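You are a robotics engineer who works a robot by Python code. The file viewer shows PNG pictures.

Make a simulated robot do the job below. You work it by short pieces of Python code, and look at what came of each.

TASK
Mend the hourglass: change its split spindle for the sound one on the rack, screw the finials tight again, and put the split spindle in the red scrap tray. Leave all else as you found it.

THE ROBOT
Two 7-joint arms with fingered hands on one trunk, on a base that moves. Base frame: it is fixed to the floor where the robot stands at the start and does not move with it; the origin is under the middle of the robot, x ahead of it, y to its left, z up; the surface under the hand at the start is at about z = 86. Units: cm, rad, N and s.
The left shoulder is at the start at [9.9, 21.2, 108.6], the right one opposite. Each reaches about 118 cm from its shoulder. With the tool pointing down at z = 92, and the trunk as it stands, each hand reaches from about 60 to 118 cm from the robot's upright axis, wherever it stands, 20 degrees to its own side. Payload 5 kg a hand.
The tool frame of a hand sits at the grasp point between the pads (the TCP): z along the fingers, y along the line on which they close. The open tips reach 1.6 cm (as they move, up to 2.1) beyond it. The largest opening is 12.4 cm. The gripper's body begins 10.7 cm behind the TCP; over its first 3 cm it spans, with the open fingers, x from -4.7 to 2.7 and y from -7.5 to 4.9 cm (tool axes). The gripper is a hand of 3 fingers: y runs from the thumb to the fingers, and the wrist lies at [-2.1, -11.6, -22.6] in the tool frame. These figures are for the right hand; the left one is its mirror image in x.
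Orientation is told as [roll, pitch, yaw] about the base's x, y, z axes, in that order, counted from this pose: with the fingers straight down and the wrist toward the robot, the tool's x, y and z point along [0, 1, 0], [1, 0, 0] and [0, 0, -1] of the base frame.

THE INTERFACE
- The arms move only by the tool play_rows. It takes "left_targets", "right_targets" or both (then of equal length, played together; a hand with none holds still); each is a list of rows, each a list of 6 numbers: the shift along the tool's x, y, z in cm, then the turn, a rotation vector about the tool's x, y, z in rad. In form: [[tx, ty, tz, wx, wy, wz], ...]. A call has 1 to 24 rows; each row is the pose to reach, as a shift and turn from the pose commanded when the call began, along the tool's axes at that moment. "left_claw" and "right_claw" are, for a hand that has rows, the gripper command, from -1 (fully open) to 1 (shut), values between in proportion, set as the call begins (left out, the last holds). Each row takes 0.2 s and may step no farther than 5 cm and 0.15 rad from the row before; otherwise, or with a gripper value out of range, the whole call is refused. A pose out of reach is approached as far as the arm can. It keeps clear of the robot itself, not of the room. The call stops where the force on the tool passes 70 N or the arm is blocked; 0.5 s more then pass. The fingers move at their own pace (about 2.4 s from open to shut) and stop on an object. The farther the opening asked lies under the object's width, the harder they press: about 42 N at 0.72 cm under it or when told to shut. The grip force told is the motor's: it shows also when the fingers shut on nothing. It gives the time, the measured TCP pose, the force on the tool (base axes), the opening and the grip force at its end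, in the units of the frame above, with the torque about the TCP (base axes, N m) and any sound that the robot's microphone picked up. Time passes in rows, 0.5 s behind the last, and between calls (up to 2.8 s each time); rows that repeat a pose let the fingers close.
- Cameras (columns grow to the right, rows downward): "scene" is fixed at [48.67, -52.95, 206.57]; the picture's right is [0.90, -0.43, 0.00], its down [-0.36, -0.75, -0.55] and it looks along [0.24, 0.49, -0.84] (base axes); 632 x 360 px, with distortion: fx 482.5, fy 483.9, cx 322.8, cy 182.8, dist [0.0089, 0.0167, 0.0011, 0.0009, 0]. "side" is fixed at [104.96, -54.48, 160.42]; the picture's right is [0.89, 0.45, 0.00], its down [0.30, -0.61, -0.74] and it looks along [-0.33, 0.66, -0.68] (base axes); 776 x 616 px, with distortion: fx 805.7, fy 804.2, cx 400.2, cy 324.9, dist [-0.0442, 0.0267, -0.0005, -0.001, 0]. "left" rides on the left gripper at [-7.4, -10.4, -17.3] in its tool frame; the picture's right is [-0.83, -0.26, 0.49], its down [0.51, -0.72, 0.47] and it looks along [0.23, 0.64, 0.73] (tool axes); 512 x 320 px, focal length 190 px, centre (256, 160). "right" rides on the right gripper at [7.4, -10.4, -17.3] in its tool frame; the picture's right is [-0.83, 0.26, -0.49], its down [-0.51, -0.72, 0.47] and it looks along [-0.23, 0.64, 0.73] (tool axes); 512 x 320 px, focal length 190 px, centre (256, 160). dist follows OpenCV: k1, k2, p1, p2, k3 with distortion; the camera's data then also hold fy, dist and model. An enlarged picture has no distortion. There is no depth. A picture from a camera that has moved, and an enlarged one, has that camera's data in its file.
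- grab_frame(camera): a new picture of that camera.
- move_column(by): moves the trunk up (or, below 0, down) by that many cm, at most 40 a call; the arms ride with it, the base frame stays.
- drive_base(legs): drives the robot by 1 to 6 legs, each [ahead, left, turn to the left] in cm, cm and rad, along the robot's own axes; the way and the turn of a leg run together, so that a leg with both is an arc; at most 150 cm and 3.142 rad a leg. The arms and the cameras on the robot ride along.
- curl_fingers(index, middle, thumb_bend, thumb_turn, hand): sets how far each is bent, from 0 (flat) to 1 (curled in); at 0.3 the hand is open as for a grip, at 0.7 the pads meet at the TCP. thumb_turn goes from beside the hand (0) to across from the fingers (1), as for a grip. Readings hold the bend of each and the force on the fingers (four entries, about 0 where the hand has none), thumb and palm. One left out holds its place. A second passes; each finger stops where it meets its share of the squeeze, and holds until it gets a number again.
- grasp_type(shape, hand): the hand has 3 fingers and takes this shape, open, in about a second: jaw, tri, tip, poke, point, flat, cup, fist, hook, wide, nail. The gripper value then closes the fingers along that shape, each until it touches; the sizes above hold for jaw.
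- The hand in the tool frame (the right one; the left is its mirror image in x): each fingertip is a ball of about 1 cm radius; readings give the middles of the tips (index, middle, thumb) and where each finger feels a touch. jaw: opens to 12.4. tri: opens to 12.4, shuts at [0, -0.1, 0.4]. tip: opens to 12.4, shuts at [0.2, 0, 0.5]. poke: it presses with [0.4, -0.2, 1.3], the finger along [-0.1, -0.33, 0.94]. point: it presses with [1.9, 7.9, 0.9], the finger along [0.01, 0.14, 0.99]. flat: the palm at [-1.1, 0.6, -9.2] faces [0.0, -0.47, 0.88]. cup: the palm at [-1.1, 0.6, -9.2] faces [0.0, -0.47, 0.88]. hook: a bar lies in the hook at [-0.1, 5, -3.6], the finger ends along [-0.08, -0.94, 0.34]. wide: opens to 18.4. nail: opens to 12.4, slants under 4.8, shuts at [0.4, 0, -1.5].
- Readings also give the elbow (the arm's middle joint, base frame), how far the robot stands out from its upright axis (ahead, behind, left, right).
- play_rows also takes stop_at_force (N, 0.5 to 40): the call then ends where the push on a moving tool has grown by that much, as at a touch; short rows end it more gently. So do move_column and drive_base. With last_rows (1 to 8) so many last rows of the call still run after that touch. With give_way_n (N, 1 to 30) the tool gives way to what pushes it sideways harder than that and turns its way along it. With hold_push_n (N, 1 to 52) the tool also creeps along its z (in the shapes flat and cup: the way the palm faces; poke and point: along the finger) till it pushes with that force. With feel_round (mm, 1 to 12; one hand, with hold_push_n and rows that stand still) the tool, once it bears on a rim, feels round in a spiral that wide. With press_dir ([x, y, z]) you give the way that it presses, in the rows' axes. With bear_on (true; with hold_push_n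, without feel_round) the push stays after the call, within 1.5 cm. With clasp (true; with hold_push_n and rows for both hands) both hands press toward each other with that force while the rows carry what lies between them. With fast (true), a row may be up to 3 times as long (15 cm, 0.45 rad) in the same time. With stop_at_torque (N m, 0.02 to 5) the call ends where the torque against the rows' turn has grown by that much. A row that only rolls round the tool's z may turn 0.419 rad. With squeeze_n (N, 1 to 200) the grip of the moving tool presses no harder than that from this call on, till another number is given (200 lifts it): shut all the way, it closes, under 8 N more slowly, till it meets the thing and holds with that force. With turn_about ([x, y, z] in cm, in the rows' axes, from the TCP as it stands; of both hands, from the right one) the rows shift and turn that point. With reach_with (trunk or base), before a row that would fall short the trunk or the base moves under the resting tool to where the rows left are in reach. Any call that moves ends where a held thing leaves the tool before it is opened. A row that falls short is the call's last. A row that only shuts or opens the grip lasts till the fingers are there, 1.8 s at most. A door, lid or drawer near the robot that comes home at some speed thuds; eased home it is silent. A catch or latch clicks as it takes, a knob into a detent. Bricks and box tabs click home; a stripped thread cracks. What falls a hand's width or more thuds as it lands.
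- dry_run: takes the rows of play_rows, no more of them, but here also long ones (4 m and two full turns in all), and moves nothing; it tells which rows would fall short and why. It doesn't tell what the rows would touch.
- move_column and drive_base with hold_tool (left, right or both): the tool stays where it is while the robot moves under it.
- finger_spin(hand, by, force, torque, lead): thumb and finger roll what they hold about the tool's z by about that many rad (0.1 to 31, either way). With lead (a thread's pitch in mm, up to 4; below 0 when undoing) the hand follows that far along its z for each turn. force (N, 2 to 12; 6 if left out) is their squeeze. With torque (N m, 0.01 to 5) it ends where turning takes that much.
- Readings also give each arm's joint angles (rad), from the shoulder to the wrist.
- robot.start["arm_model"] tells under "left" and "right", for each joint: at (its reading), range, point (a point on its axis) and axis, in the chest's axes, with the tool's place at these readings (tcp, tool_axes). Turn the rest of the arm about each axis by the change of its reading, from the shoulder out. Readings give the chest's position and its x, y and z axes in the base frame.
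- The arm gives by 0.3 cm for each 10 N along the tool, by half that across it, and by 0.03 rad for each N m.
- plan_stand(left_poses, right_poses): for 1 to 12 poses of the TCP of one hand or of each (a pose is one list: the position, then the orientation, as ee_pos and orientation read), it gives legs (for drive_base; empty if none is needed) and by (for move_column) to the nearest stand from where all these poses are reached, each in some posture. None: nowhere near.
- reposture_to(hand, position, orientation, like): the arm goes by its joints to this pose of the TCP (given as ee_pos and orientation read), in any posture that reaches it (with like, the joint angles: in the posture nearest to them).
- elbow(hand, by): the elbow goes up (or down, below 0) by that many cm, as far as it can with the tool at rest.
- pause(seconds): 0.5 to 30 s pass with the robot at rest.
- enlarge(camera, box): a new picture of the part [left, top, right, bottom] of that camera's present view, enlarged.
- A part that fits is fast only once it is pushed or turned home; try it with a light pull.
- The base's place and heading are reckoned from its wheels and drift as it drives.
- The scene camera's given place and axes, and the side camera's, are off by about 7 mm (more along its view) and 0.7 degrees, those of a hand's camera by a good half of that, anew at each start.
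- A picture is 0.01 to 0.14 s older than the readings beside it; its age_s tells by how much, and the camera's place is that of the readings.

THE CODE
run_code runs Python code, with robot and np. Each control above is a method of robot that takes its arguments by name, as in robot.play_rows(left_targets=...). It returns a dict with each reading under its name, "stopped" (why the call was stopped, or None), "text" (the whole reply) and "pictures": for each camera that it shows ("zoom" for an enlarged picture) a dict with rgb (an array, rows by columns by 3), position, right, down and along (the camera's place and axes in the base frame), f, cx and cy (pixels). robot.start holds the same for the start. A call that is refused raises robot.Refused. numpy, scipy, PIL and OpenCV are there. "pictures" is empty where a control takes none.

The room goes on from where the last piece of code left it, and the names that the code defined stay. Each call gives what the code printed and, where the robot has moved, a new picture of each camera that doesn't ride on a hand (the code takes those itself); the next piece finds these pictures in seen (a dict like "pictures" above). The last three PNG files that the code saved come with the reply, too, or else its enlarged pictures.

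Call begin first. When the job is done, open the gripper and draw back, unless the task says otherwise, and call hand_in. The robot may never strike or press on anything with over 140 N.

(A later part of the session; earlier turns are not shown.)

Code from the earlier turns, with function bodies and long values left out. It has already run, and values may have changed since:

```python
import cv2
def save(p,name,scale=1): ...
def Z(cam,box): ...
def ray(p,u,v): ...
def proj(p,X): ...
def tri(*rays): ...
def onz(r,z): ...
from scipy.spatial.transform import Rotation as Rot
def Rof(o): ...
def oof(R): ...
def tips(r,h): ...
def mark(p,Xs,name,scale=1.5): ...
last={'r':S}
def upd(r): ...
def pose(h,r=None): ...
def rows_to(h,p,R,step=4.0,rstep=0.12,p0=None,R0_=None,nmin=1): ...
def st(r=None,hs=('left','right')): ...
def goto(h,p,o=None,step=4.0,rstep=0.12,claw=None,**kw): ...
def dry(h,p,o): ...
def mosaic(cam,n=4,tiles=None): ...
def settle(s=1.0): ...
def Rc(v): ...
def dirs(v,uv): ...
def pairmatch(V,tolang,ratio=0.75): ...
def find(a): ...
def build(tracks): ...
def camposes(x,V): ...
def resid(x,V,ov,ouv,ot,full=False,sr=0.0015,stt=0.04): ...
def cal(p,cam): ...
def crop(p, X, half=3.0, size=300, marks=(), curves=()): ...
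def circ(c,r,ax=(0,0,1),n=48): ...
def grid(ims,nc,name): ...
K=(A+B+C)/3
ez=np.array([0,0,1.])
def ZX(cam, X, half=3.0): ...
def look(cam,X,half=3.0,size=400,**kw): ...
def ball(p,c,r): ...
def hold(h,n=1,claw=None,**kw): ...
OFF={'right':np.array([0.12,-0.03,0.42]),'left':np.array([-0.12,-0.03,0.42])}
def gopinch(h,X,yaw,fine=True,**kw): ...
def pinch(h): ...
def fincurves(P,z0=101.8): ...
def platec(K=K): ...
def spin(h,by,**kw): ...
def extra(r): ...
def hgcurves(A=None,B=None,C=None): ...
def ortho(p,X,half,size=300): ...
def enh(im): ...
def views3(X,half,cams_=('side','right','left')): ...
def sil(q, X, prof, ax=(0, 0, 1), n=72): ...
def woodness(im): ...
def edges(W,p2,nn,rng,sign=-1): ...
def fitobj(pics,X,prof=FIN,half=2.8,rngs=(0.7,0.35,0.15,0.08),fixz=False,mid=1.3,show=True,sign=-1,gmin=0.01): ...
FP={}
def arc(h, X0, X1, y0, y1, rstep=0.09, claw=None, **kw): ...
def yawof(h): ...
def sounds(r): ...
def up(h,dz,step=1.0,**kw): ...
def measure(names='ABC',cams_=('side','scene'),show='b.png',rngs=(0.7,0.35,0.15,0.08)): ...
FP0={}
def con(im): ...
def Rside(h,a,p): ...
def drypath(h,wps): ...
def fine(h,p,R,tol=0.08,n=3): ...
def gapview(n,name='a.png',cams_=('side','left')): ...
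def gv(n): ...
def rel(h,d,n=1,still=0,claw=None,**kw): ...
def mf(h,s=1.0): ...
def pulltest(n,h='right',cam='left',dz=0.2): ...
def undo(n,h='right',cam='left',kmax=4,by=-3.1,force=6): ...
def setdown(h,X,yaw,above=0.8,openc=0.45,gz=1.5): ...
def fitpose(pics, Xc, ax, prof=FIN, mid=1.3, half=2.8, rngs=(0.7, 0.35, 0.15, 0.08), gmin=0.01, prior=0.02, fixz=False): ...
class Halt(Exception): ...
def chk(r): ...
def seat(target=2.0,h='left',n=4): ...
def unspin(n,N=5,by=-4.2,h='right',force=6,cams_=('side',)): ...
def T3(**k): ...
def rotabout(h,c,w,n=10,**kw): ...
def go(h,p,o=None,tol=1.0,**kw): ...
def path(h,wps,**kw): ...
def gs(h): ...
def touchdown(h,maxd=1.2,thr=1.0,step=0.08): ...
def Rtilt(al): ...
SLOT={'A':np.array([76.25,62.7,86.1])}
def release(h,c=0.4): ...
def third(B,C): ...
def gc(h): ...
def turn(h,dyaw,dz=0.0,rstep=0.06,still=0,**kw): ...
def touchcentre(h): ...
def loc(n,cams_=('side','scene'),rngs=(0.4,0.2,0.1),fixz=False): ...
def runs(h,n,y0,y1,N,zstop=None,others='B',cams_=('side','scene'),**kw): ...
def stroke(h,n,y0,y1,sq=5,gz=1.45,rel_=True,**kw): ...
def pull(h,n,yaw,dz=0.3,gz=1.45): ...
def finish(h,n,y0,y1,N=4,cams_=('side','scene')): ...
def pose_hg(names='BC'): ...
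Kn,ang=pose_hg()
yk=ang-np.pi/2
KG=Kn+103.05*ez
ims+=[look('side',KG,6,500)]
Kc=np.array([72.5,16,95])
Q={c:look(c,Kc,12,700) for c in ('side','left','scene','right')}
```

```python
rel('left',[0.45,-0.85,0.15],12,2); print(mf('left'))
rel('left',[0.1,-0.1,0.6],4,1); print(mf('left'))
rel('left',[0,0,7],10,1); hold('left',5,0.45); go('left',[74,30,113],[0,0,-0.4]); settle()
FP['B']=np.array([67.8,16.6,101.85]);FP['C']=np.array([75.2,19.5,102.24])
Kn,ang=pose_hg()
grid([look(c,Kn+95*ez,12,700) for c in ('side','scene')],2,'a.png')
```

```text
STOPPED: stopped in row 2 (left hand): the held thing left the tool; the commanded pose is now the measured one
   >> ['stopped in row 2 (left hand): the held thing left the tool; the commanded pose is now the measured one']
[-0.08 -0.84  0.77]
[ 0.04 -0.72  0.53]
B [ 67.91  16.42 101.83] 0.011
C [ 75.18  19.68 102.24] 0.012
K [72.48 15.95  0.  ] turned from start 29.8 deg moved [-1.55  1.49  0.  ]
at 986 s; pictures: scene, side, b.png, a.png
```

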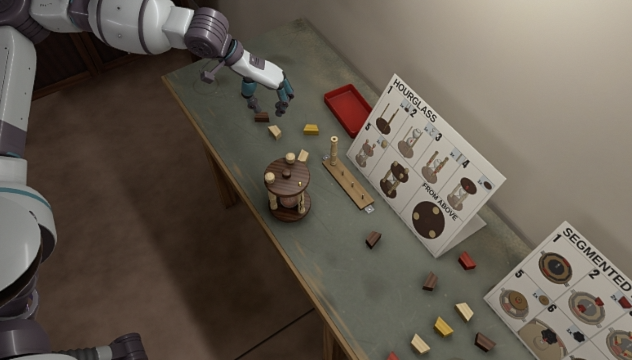

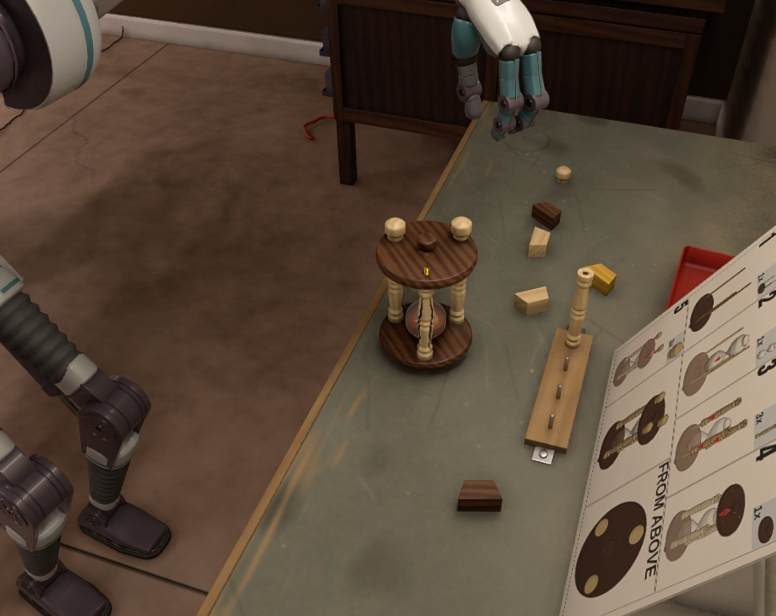

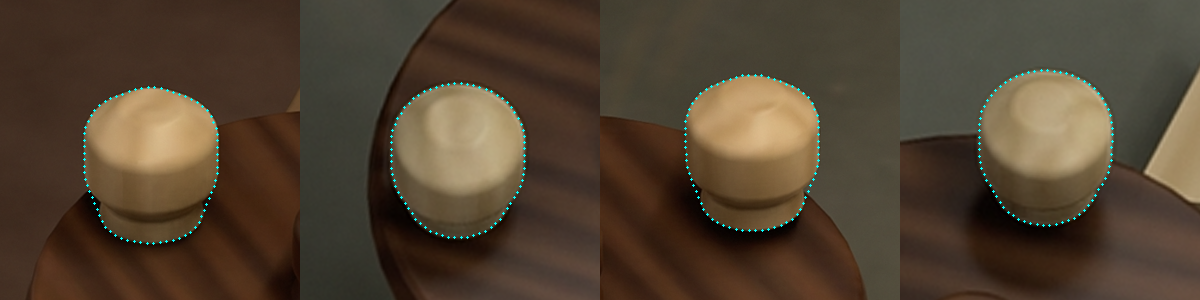

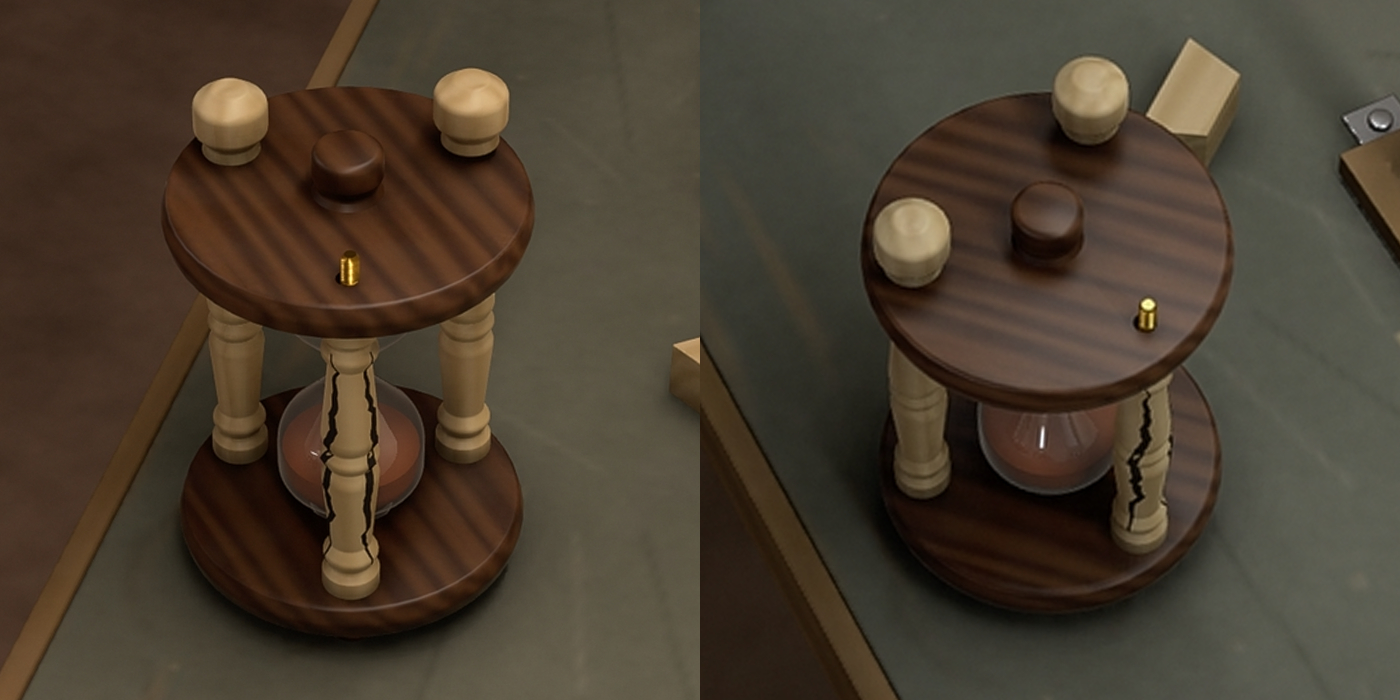

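```python
r=upd(robot.grasp_type(shape='wide',hand='left')); settle(); print(last['r']['left_fingertips'],last['r']['left_gripper_width'])
for c in (-0.8,-0.6,-0.45,-0.3,-0.15,-0.55):
    r=hold('left',6,c); print(c,r['left_fingertips'],r['left_gripper_width'],r['left_bend'])
p,R=pose('left'); T=tips(last['r'],'left')
grid([look(c,p+3*ez,12,700,curves=[circ(p-0.0*ez,6.05)],marks=T) for c in ('side','scene')],2,'a.png')
```

```text
[[-0.93, 10.04, -1.9], [1.59, 10.15, -1.82], [-0.07, -10.28, -1.99]] 18.32
-0.8 [[-0.93, 9.18, -1.14], [1.67, 9.3, -0.99], [0.03, -9.35, -1.0]] 16.66 [0.21, 0.21, 0.0, 1.0]
-0.6 [[-0.88, 8.27, -0.27], [1.55, 8.36, -0.21], [0.01, -8.37, -0.46]] 14.7 [0.26, 0.25, 0.0, 1.0]
-0.45 [[-0.93, 7.52, 0.07], [1.54, 7.7, 0.15], [0.06, -7.65, 0.04]] 13.36 [0.29, 0.28, 0.38, 0.97]
-0.3 [[-0.88, 6.88, 0.47], [1.48, 6.97, 0.45], [-0.06, -7.17, 0.31]] 11.54 [0.31, 0.31, 0.34, 0.97]
-0.15 [[-0.76, 6.19, 0.51], [1.5, 6.33, 0.46], [0.03, -6.36, 0.38]] 10.64 [0.36, 0.36, 0.35, 0.98]
-0.55 [[-0.91, 7.92, -0.19], [1.5, 8.12, 0.06], [-0.07, -8.21, -0.36]] 14.21 [0.27, 0.26, 0.09, 0.98]
at 1000 s; pictures: scene, side, a.png
```

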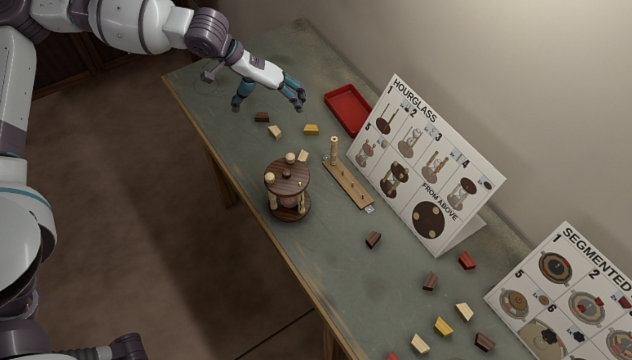

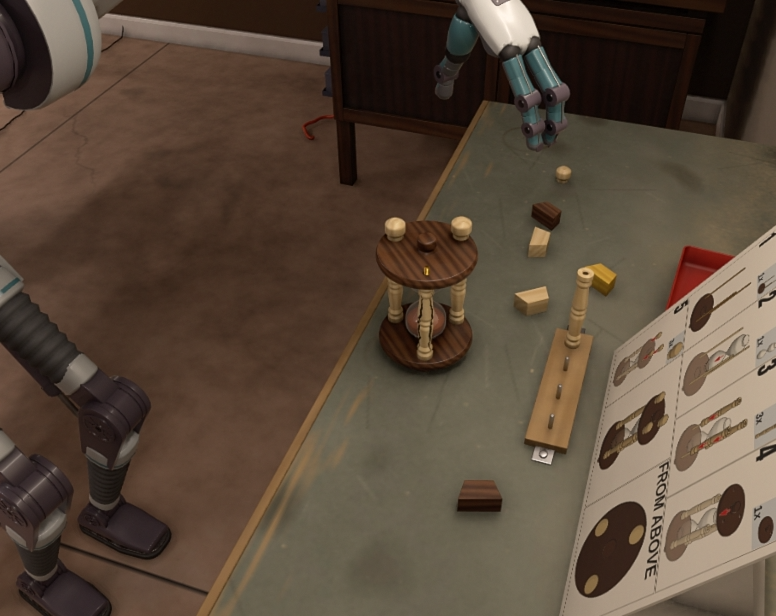

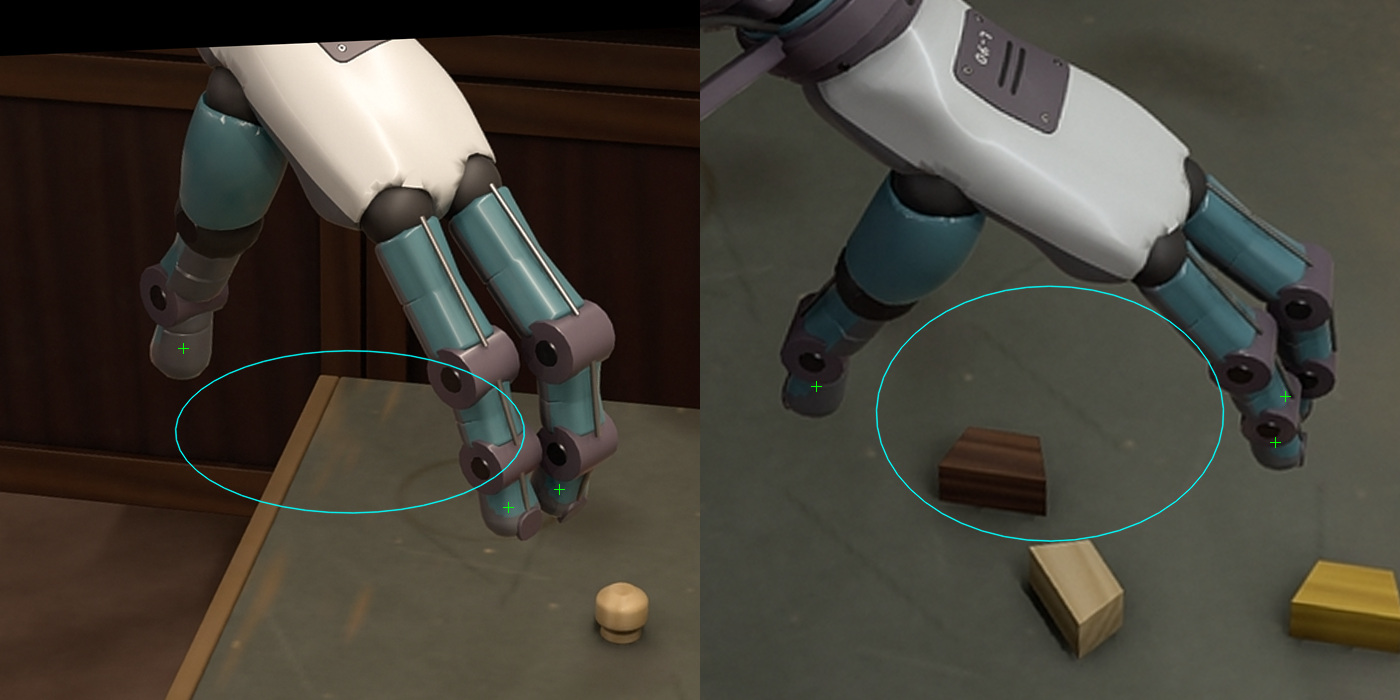

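```python
OFFT=np.array([0.0,0.15,0.45]); OFFW={'left':np.array([0.15,-0.05,0.05]),'right':np.array([-0.15,-0.05,0.05])}
OFF['left']=OFFW['left']
PM_=Kn+101.27*ez
chk(gopinch('left',PM_+10*ez,-0.85,step=2,fine=False)); chk(gopinch('left',PM_+4*ez,-0.85,step=1.5)); chk(gopinch('left',PM_,-0.85,step=0.6,stop_at_force=2.5)); print(mf('left'))
ims=[look(c,PM_,9,500) for c in ('side','scene')]
chk(hold('left',10,0.2,squeeze_n=6)); print(mf('left'),last['r'].get('left_touch')); gs('left')
ims+=[look(c,PM_,9,500) for c in ('side','scene')]
grid(ims,2,'a.png')
```

```text
[ 0.15 -0.02  0.35]
[1.46 0.13 2.7 ] [[-0.77, 5.71, 0.35], [1.4, 5.6, 0.47], [-0.13, -6.27, -0.41]]
  grip 11.1 [[-0.8, 6.12, 0.5], [1.53, 6.15, 0.48], [0.12, -7.17, 0.28]] [5.7, 2.2, 0.1, 0.1, 7.7, 0.0]
at 1017 s; pictures: scene, side, a.png
```

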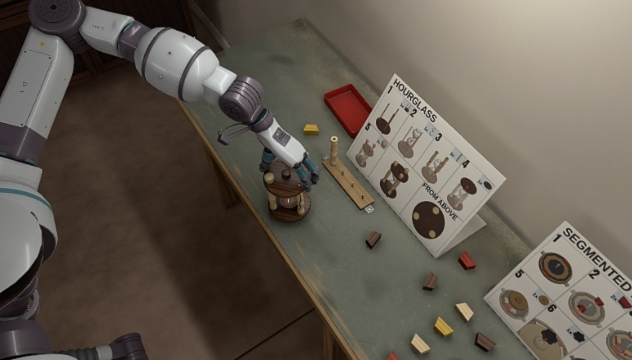

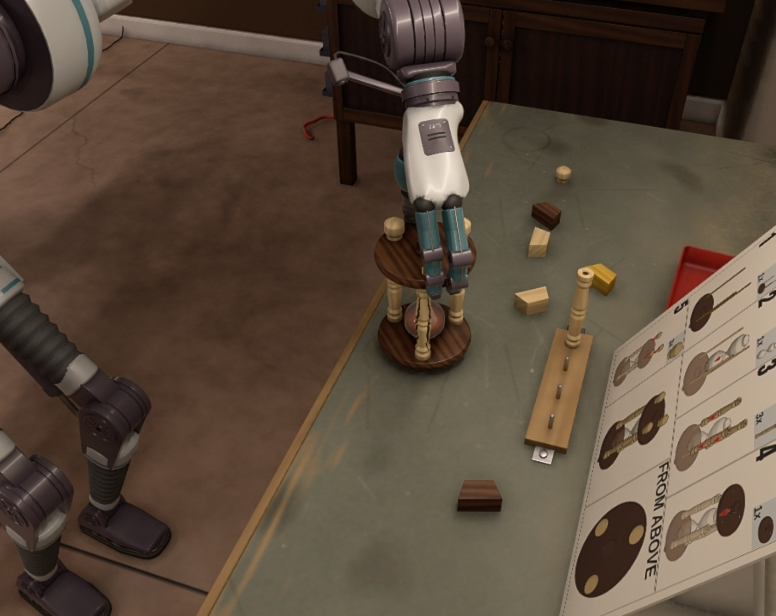

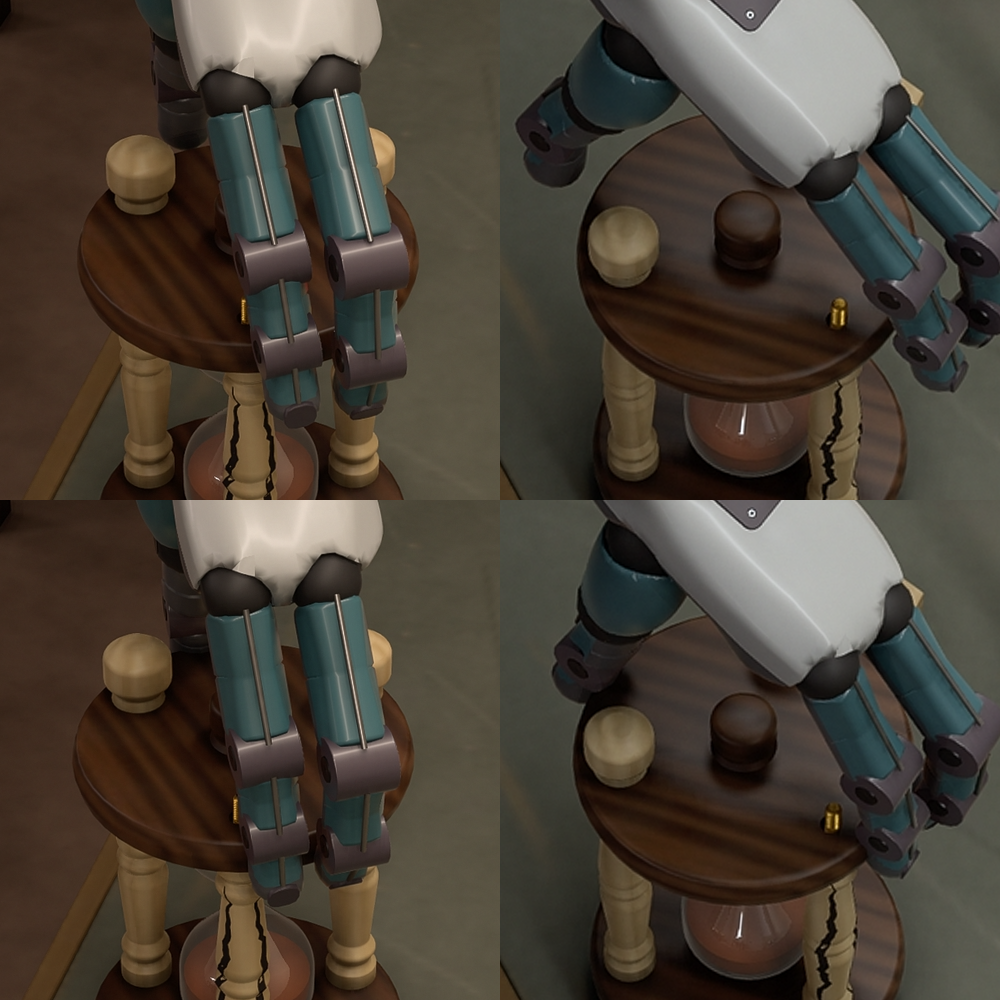

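```python
def carry(h,c,dyaw,d,n=16,still=2,**kw):
    a,Ra=pose(h); rows=[]
    for i in range(1,n+1):
        w=ez*dyaw*i/n; p=c+Rot.from_rotvec(w).apply(a-c)+np.array(d)*i/n
        rows.append(list(map(float,np.r_[Ra.T@(p-a),Ra.T@w])))
    r=upd(robot.play_rows(**{h+'_targets':rows+[rows[-1]]*still},**kw)); sounds(r); return r
rel('left',[0,0,0.12],1,2); print(mf('left'))
c=Kn+[-0.17,0.1,101.27]; d=(K-c)*[1,1,0]
for k in range(2):
    r=chk(carry('left',c+d*k/2,np.radians(-15.3),d/2)); print(r['left_mean force'],r['left_ft_torque'],r.get('left_touch')); gs('left')
grid([look(c_,K+95*ez,12,700) for c_ in ('side','scene')],2,'a.png')
```

```text
[1.29 0.27 2.42]
[-0.86, 1.63, 3.55] [0.13, 0.06, 0.07] [[-0.81, 5.69, 0.34], [1.4, 5.3, 0.56], [-0.12, -6.33, -0.29]]
  grip 10.92 [[-0.98, 6.0, 0.42], [1.42, 5.82, 0.53], [-0.01, -7.1, 0.3]] [4.6, 0.3, 0.0, 0.1, 7.1, 0.0]
[-0.42, 1.56, 2.45] [0.1, 0.05, 0.05] [[-0.79, 5.75, 0.37], [1.39, 5.29, 0.5], [-0.06, -6.28, -0.34]]
  grip 10.97 [[-0.85, 6.0, 0.5], [1.42, 5.82, 0.53], [-0.09, -7.11, 0.27]] [4.6, 0.4, 0.1, 0.0, 7.0, 0.1]
at 1026 s; pictures: scene, side, a.png
```

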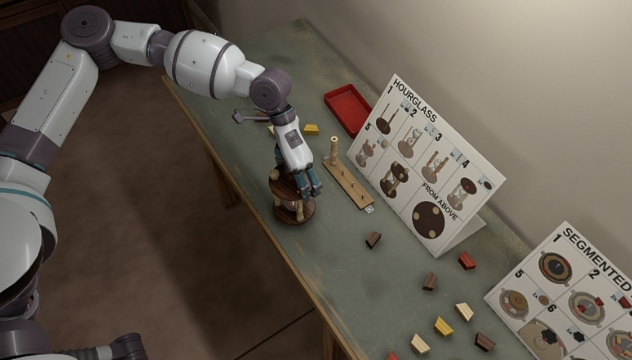

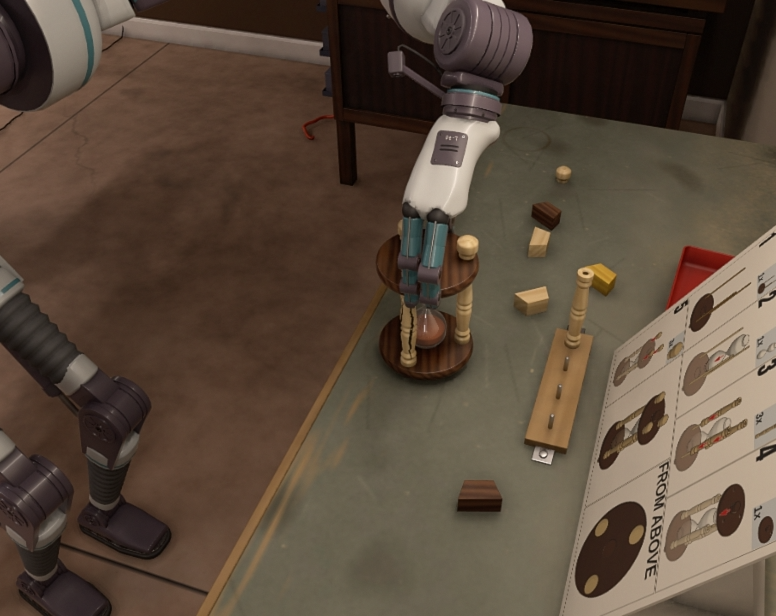

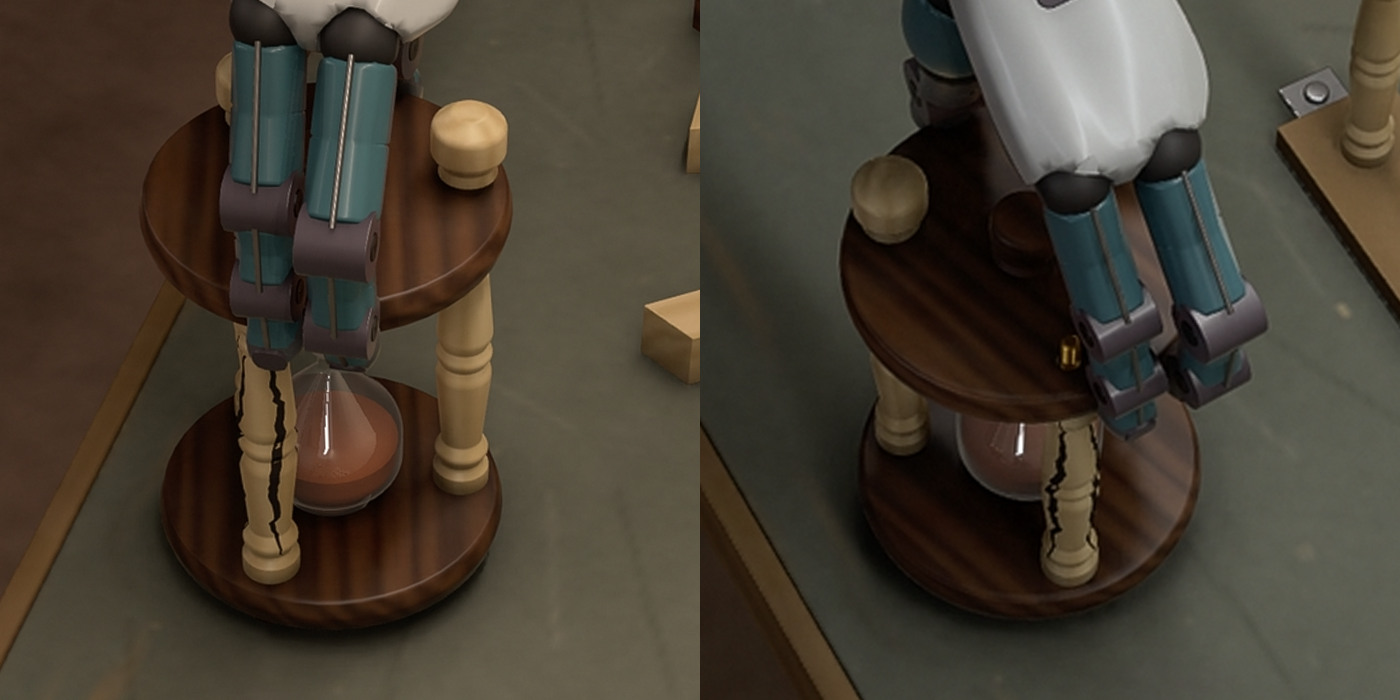

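```python
for c_ in (-0.25,-0.35,-0.45,-0.58): hold('left',3,c_)
gs('left'); print(mf('left'))
rel('left',[0,0,8],10,1); go('left',[74,30,113],[0,0,-0.6],step=3); settle()
FP['B']=np.array([69.6,17.1,101.85]);FP['C']=np.array([77.5,16.4,102.24])
Kn,ang=pose_hg()
OFF['left']=OFFT.copy(); upd(robot.grasp_type(shape='tri',hand='left')); hold('left',8,0.45); gs('left')
```

```text
grip 14.41 [[-0.85, 8.14, -0.18], [1.69, 8.23, -0.02], [-0.02, -8.29, -0.34]] [0.0, 0.0, 0.0, 0.1, 0.0, 0.1]
[-0.08  0.04 -0.07]
B [ 69.34  16.9  101.85] 0.012
C [ 77.29  16.52 102.23] 0.013
K [73.2  14.41  0.  ] turned from start 2.9 deg moved [-0.82 -0.05  0.  ]
  grip 3.57 [[-1.19, 2.63, 0.48], [1.18, 2.75, 0.34], [0.02, -2.77, 0.27]] [0.0, 0.0, 0.0, 0.1, 0.0, 0.0]
at 1041 s; pictures: scene, side, b.png
```

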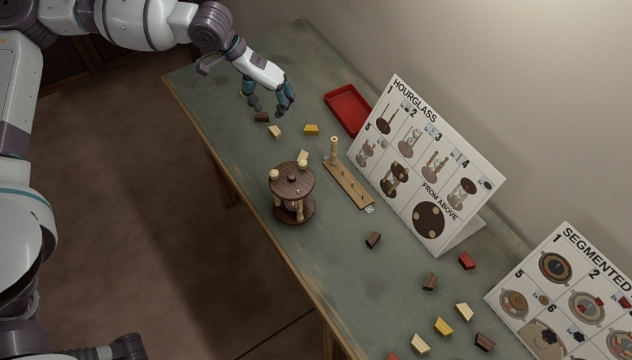

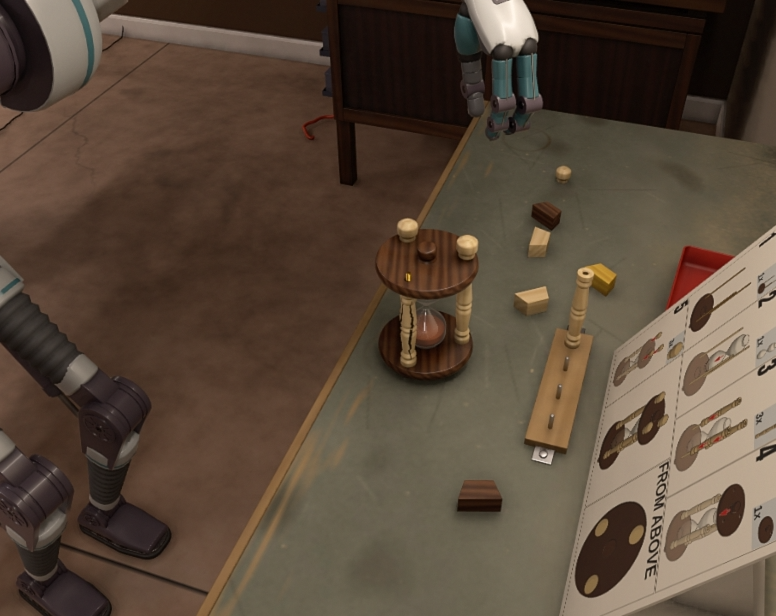

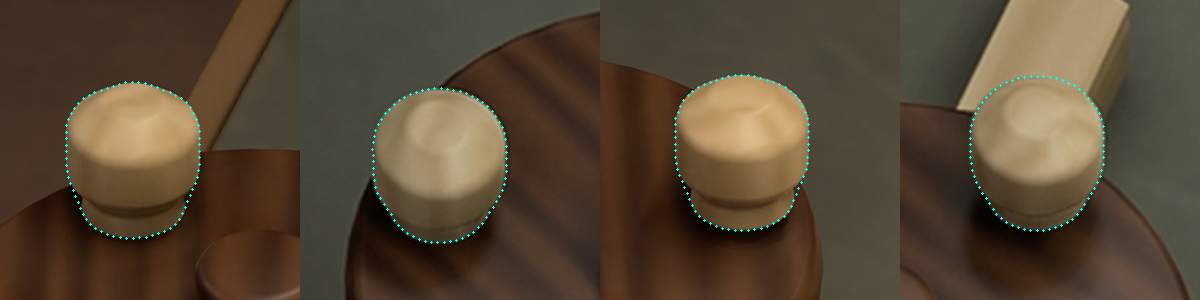

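```python
def approach(h,n,yaw,gz=1.45):
    chk(gopinch(h,FP[n]+8*ez,yaw,step=2.5,fine=False)); chk(gopinch(h,FP[n]+4.2*ez,yaw,step=1.5)); chk(gopinch(h,FP[n]+gz*ez,yaw,step=0.6,stop_at_force=2.5))
approach('left','C',-0.2)
finish('left','C',-1.25,-0.2,N=4)
```

```text
[ 77.28  16.51 102.25] 0.016381508245400977
C start [ 0.06 -0.    0.01] end [-0.03 -0.01  0.11] yaw -0.21 tc [-0.11  0.06] [0.11 0.07] w 1.89 F [0.75, 0.52, 0.02] Tz 0.01
   pull [-1.25  0.62 -2.81]
      -> [ 77.4   16.76 102.25] [0.12 0.25 0.  ] 0.012
C start [-0.04  0.1  -0.04] end [0.01 0.1  0.01] yaw -0.20 tc [0.08 0.18] [0.09 0.1 ] w 1.46 F [-0.16, 0.47, 0.13] Tz -0.01
   pull [ 0.19 -0.11 -0.03]
free?
at 1080 s; pictures: scene, side, a.png
```

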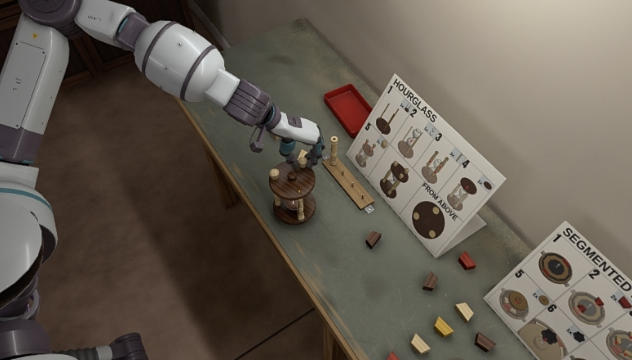

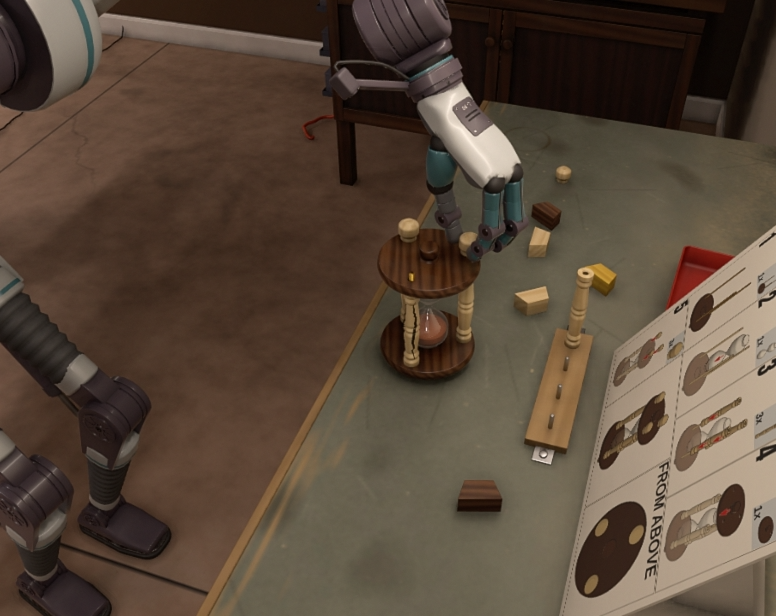

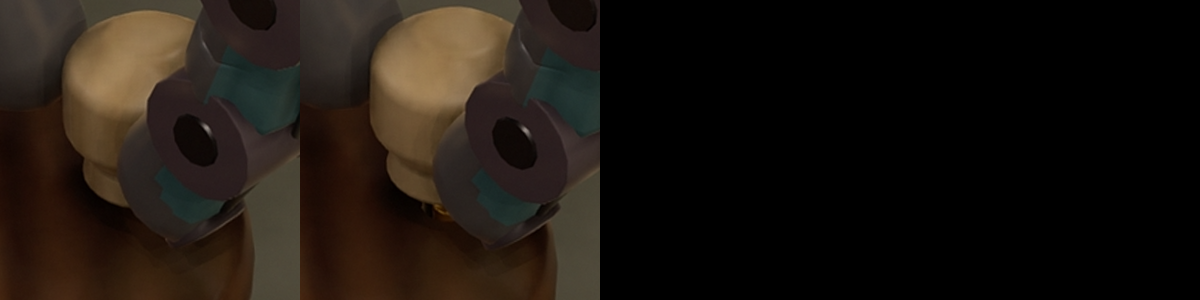

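```python
def watch(h,n=3,s=2.5):
    for i in range(n):
        r=settle(s); print('  w',r[h+'_gripper_width'],r[h+'_fingertips'],r.get(h+'_touch'),r[h+'_finger forces'],touchcentre(h))
hold('left',3,1.0,squeeze_n=4); watch('left')
```

```text
w 1.6 [[-1.17, 1.64, 0.61], [1.28, 1.78, 0.53], [0.12, -2.01, 0.4]] [[-0.75, 1.1, 0.49], [0.79, 1.19, 0.52], [0.18, -1.07, 0.4]] [1.6, 3.1, 0.0, 0.0, 4.2, 0.0] [0.08 0.18]
  w 1.6 [[-1.17, 1.64, 0.61], [1.28, 1.78, 0.53], [0.12, -2.01, 0.4]] [[-0.6, 1.13, 0.54], [0.76, 1.13, 0.52], [0.11, -1.11, 0.4]] [1.5, 3.1, 0.0, 0.0, 4.2, 0.0] [0.08 0.12]
  w 1.61 [[-1.17, 1.8, 0.39], [1.25, 1.79, 0.46], [-0.05, -2.01, 0.34]] [[-0.61, 1.24, 0.55], [0.71, 1.13, 0.54], [0.02, -1.13, 0.37]] [1.7, 3.3, 0.0, 0.1, 3.8, 0.0] [-0.02  0.14]
at 1088 s; pictures: scene, side
```

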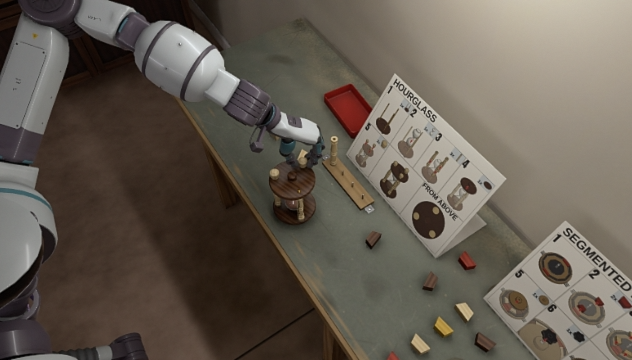

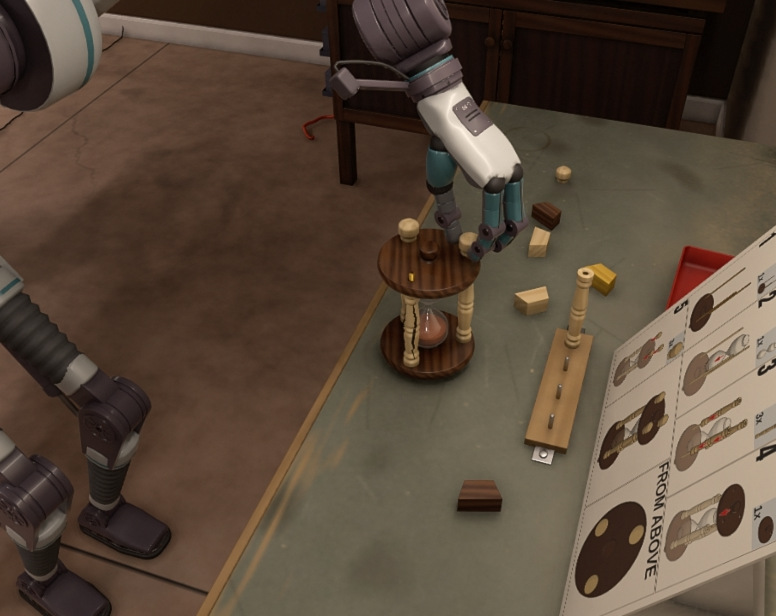

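```python
SLOT['C']=np.array([75,33,86.08]); SLOT['B']=np.array([72,39,86.08])
def park(h,n,yaw,via):
    chk(rel(h,[0,0,1.2],6,1)); print(mf(h,0.5)); chk(rel(h,[0,0,2.2],4,1)); gs(h)
    for p in via:
        chk(gopinch(h,p,yaw,fine=False,step=1.2,rstep=0.06)); gs(h)
    chk(gopinch(h,SLOT[n]+(1.45+0.5)*ez,yaw,step=1.0)); gs(h)
    if not touchdown(h,1.0): raise Halt('no touch')
    release(h); up(h,7,step=1.5)
    X,e,ims=fitobj([ZX(c,SLOT[n]+1.3*ez,3) for c in ('side','scene')],SLOT[n]+0.05*ez); print(X,e); grid(ims,2,'a.png')
    if e<0.03: SLOT[n]=X
park('left','C',-0.2,[[77,30,106],[75,33,95]])
```

```text
[ 0.09  0.2  -0.03]
  grip 1.61 [[-1.15, 1.67, 0.47], [1.27, 1.76, 0.47], [-0.05, -2.01, 0.34]] [1.6, 3.6, 0.1, 0.0, 3.8, 0.1]
  grip 1.61 [[-1.15, 1.67, 0.47], [1.27, 1.76, 0.47], [-0.05, -2.01, 0.34]] [1.6, 3.4, 0.0, 0.0, 3.8, 0.0]
  grip 1.61 [[-1.15, 1.67, 0.47], [1.27, 1.76, 0.47], [-0.05, -2.01, 0.34]] [1.7, 3.5, 0.1, 0.1, 3.8, 0.1]
  grip 1.61 [[-1.15, 1.67, 0.47], [1.27, 1.76, 0.47], [-0.05, -2.01, 0.34]] [1.5, 3.4, 0.0, 0.0, 3.7, 0.0]
touchdown after 0.56 [0.3  0.44 2.19] [74.78 32.98 87.88]
[75.06 33.06 86.16] 0.014615417322015217
at 1117 s; pictures: scene, side, a.png
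```

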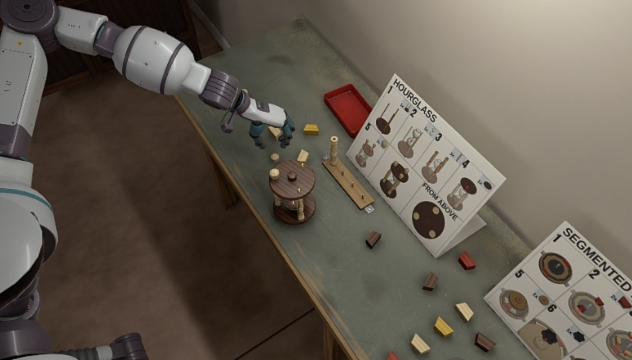

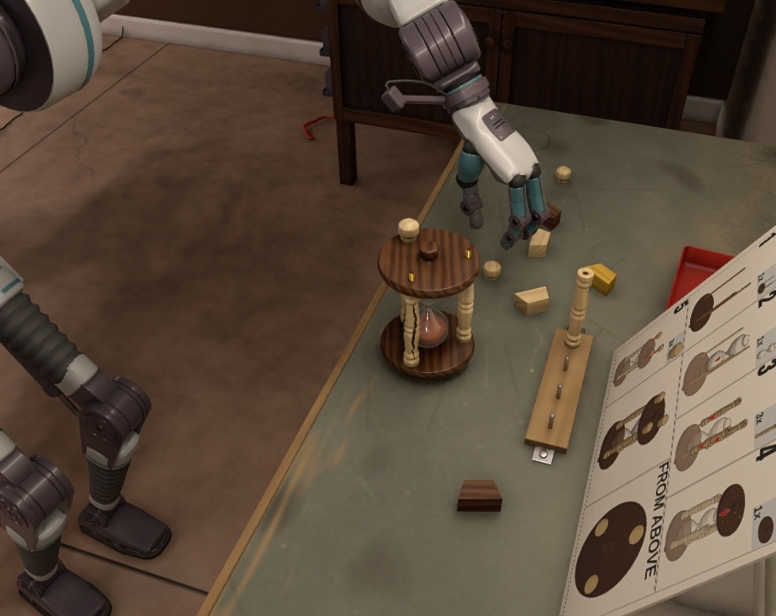

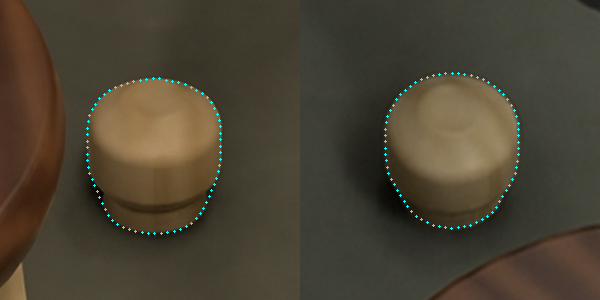

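```python
ROD=[(0.0,0.28),(0.9,0.28),(1.04,0.19)]
def locrod(n,cams_=('side','scene'),rngs=(0.7,0.4,0.2,0.1,0.05),z0=101.85):
    X0=FP[n]*[1,1,0]+z0*ez
    pics=[ZX(c,X0+0.5*ez,1.6) for c in cams_]
    # coarse: centroid of brass colour
    rays=[]
    for p in pics:
        q=crop(p,X0+0.55*ez,1.6,200); f=q['raw'].astype(float)
        m=(f[...,0]>1.9*f[...,2]+25)&(f[...,1]>1.45*f[...,2]+18)&(f[...,1]>0.6*f[...,0])
        nlab,lab,stats,cen=cv2.connectedComponentsWithStats(cv2.morphologyEx(m.astype(np.uint8),cv2.MORPH_CLOSE,np.ones((9,9))))
        if nlab>1: k=1+np.argmax(stats[1:,4]); rays.append(ray(q,*(cen[k]+0.5)))
    if len(rays)==len(pics): X0=np.mean([onz(r,z0+0.55) for r in rays],0)*[1,1,0]+z0*ez; rngs=rngs[2:]
    return fitobj(pics,X0,ROD,half=1.3,rngs=rngs,mid=0.5,fixz=True)
go('left',[75,33,112],[0,0,-0.8],step=3); settle()
IM=[]
FP['B'],e,ims=loc('B'); IM+=ims; print(FP['B'],e)
FP['A']=third(FP['B'],FP['C']); print(FP['A'],FP['C'])
for n in 'AC':
    X,e,ims=locrod(n); print(n,X,e); FP[n]=X; IM+=ims
grid(IM,3,'a.png')
print([np.linalg.norm((FP[a]-FP[b])[:2]) for a,b in ('AB','BC','CA')])
path('left',[(FP['B']+[0,3,11],[0,0,-1.75]),(FP['B']+[0,0,9],[0,0,-2.3]),(FP['B']+[0,0,9],[0,0,-2.8]),(FP['B']+[0,0,9],[0,0,-1.75])],step=3,rstep=0.1)
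```

```text
[ 69.44  16.99 101.85] 0.011974406880463152
[ 73.22   9.98 101.85] [ 77.4   16.76 102.25]
A [ 73.31   9.98 101.85] 0.01833184007535224
C [ 77.41  16.81 101.85] 0.01956672361065987
[np.float64(8.008804428503042), np.float64(7.969590388183638), np.float64(7.966118481045382)]
left [69.26, 20.16, 112.84] [0.002, 0.001, -1.749] elbow [37.03, 56.56, 133.17] [-0.473, 2.251, 1.171, 1.635, 2.487, -1.292, -1.148]
left [69.42, 16.86, 110.81] [0.005, -0.006, -2.304] elbow [43.14, 50.38, 132.38] [-0.588, 2.409, 1.246, 1.503, 2.539, -1.571, -1.588]
left [69.48, 17.09, 111.0] [-0.006, 0.0, -2.797] elbow [46.27, 46.22, 132.51] [-0.623, 2.519, 1.279, 1.415, 2.48, -1.857, -1.962]
left [69.36, 16.91, 110.71] [-0.002, 0.0, -1.756] elbow [38.31, 55.27, 133.06] [-0.513, 2.288, 1.176, 1.658, 2.475, -1.23, -1.127]
at 1128 s; pictures: scene, side, a.png
```

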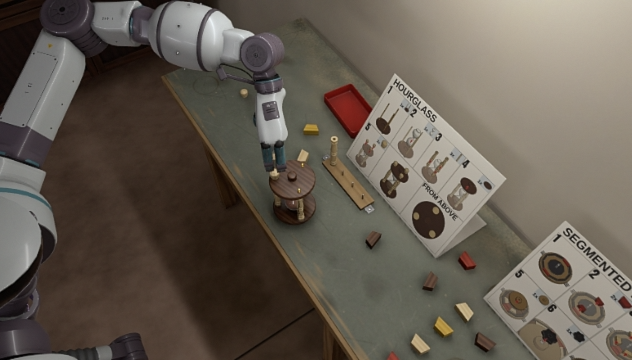

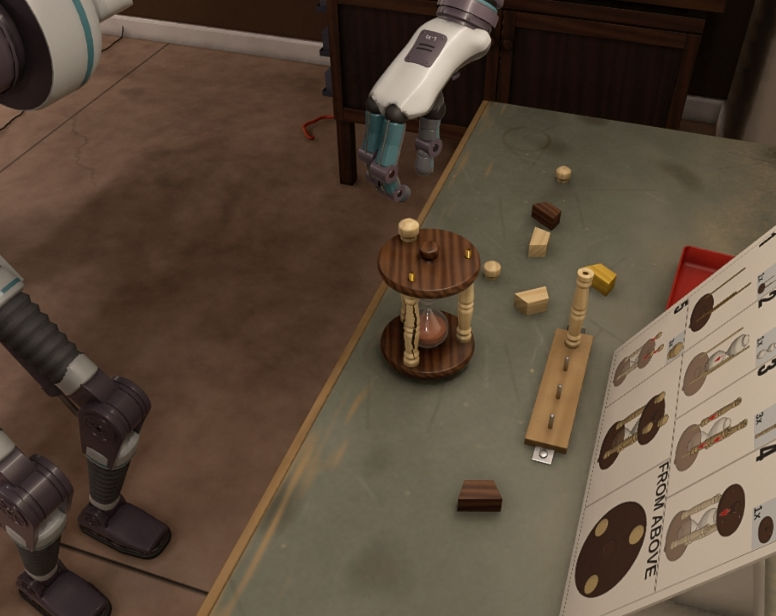

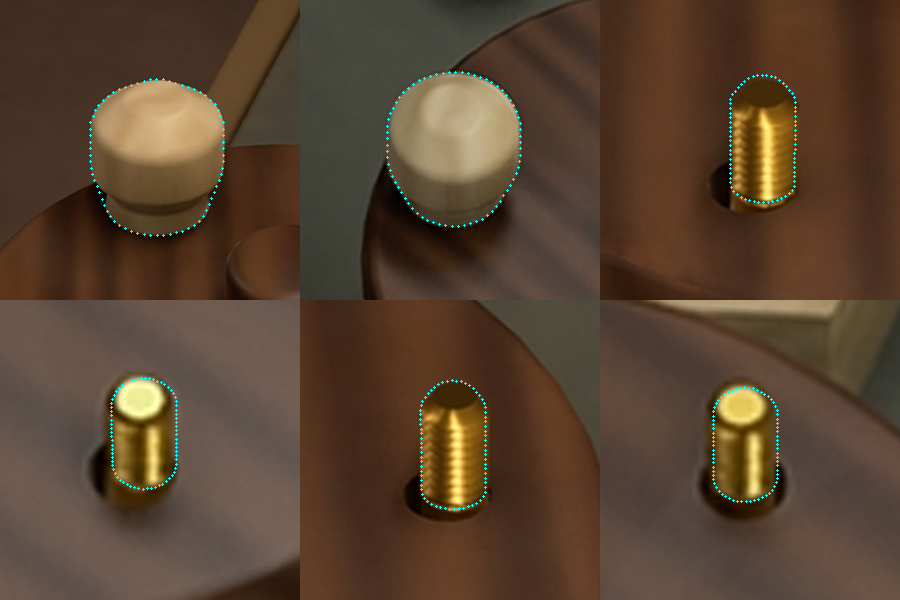

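```python
def runs2(h,n,y0,y1,N,zstop=None,rods='AC',cams_=('side','scene'),ym=None,**kw):
    IM=[]; ym=y0 if ym is None else ym
    try:
        for k in range(N):
            stroke(h,n,y0,y1,**kw)
            Xg=FP[n]+1.45*ez
            if abs(yawof(h)-ym)>0.03: chk(arc(h,Xg,Xg,yawof(h),ym,0.1))
            X,e,ims=loc(n,cams_); print('      ->',X,X-FP[n],round(e,3)); IM+=ims[:1] if N>3 else ims
            if e>0.035 or np.linalg.norm((X-FP[n])[:2])>0.45: raise Halt('check the finial')
            FP[n]=X
            if zstop and ((y1>y0 and X[2]>=zstop) or (y1<y0 and X[2]<=zstop)): break
    finally:
        for m in rods:
            X,e,ims=locrod(m); print('   rod',m,X,X-FP[m],round(e,3)); IM+=ims[:1]
            if e<0.03: FP[m]=X
        if IM: grid(IM,5,'a.png')
approach('left','B',-2.75)
runs2('left','B',-2.75,-1.75,2,sq=5)
```

```text
B start [-0.22  0.07  0.05] end [-0.02 -0.02  0.02] yaw -1.76 tc [-0.05  0.17] [0.19 0.23] w 1.63 F [-0.58, 0.08, 0.01] Tz -0.03
      -> [ 69.38  16.93 101.87] [-0.06 -0.06  0.02] 0.012
B start [-0.02  0.06 -0.01] end [-0.19  0.01 -0.08] yaw -1.75 tc [-0.04  0.21] [-0.01  0.22] w 1.62 F [-0.44, 0.6, 0.16] Tz 0.01
      -> [ 69.25  16.9  101.88] [-0.13 -0.03  0.01] 0.011
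   rod A [ 73.55  10.19 101.85] [0.24 0.21 0.  ] 0.011
   rod C [ 77.21  17.28 101.85] [-0.2   0.47  0.  ] 0.017
at 1162 s; pictures: scene, side, a.png
```

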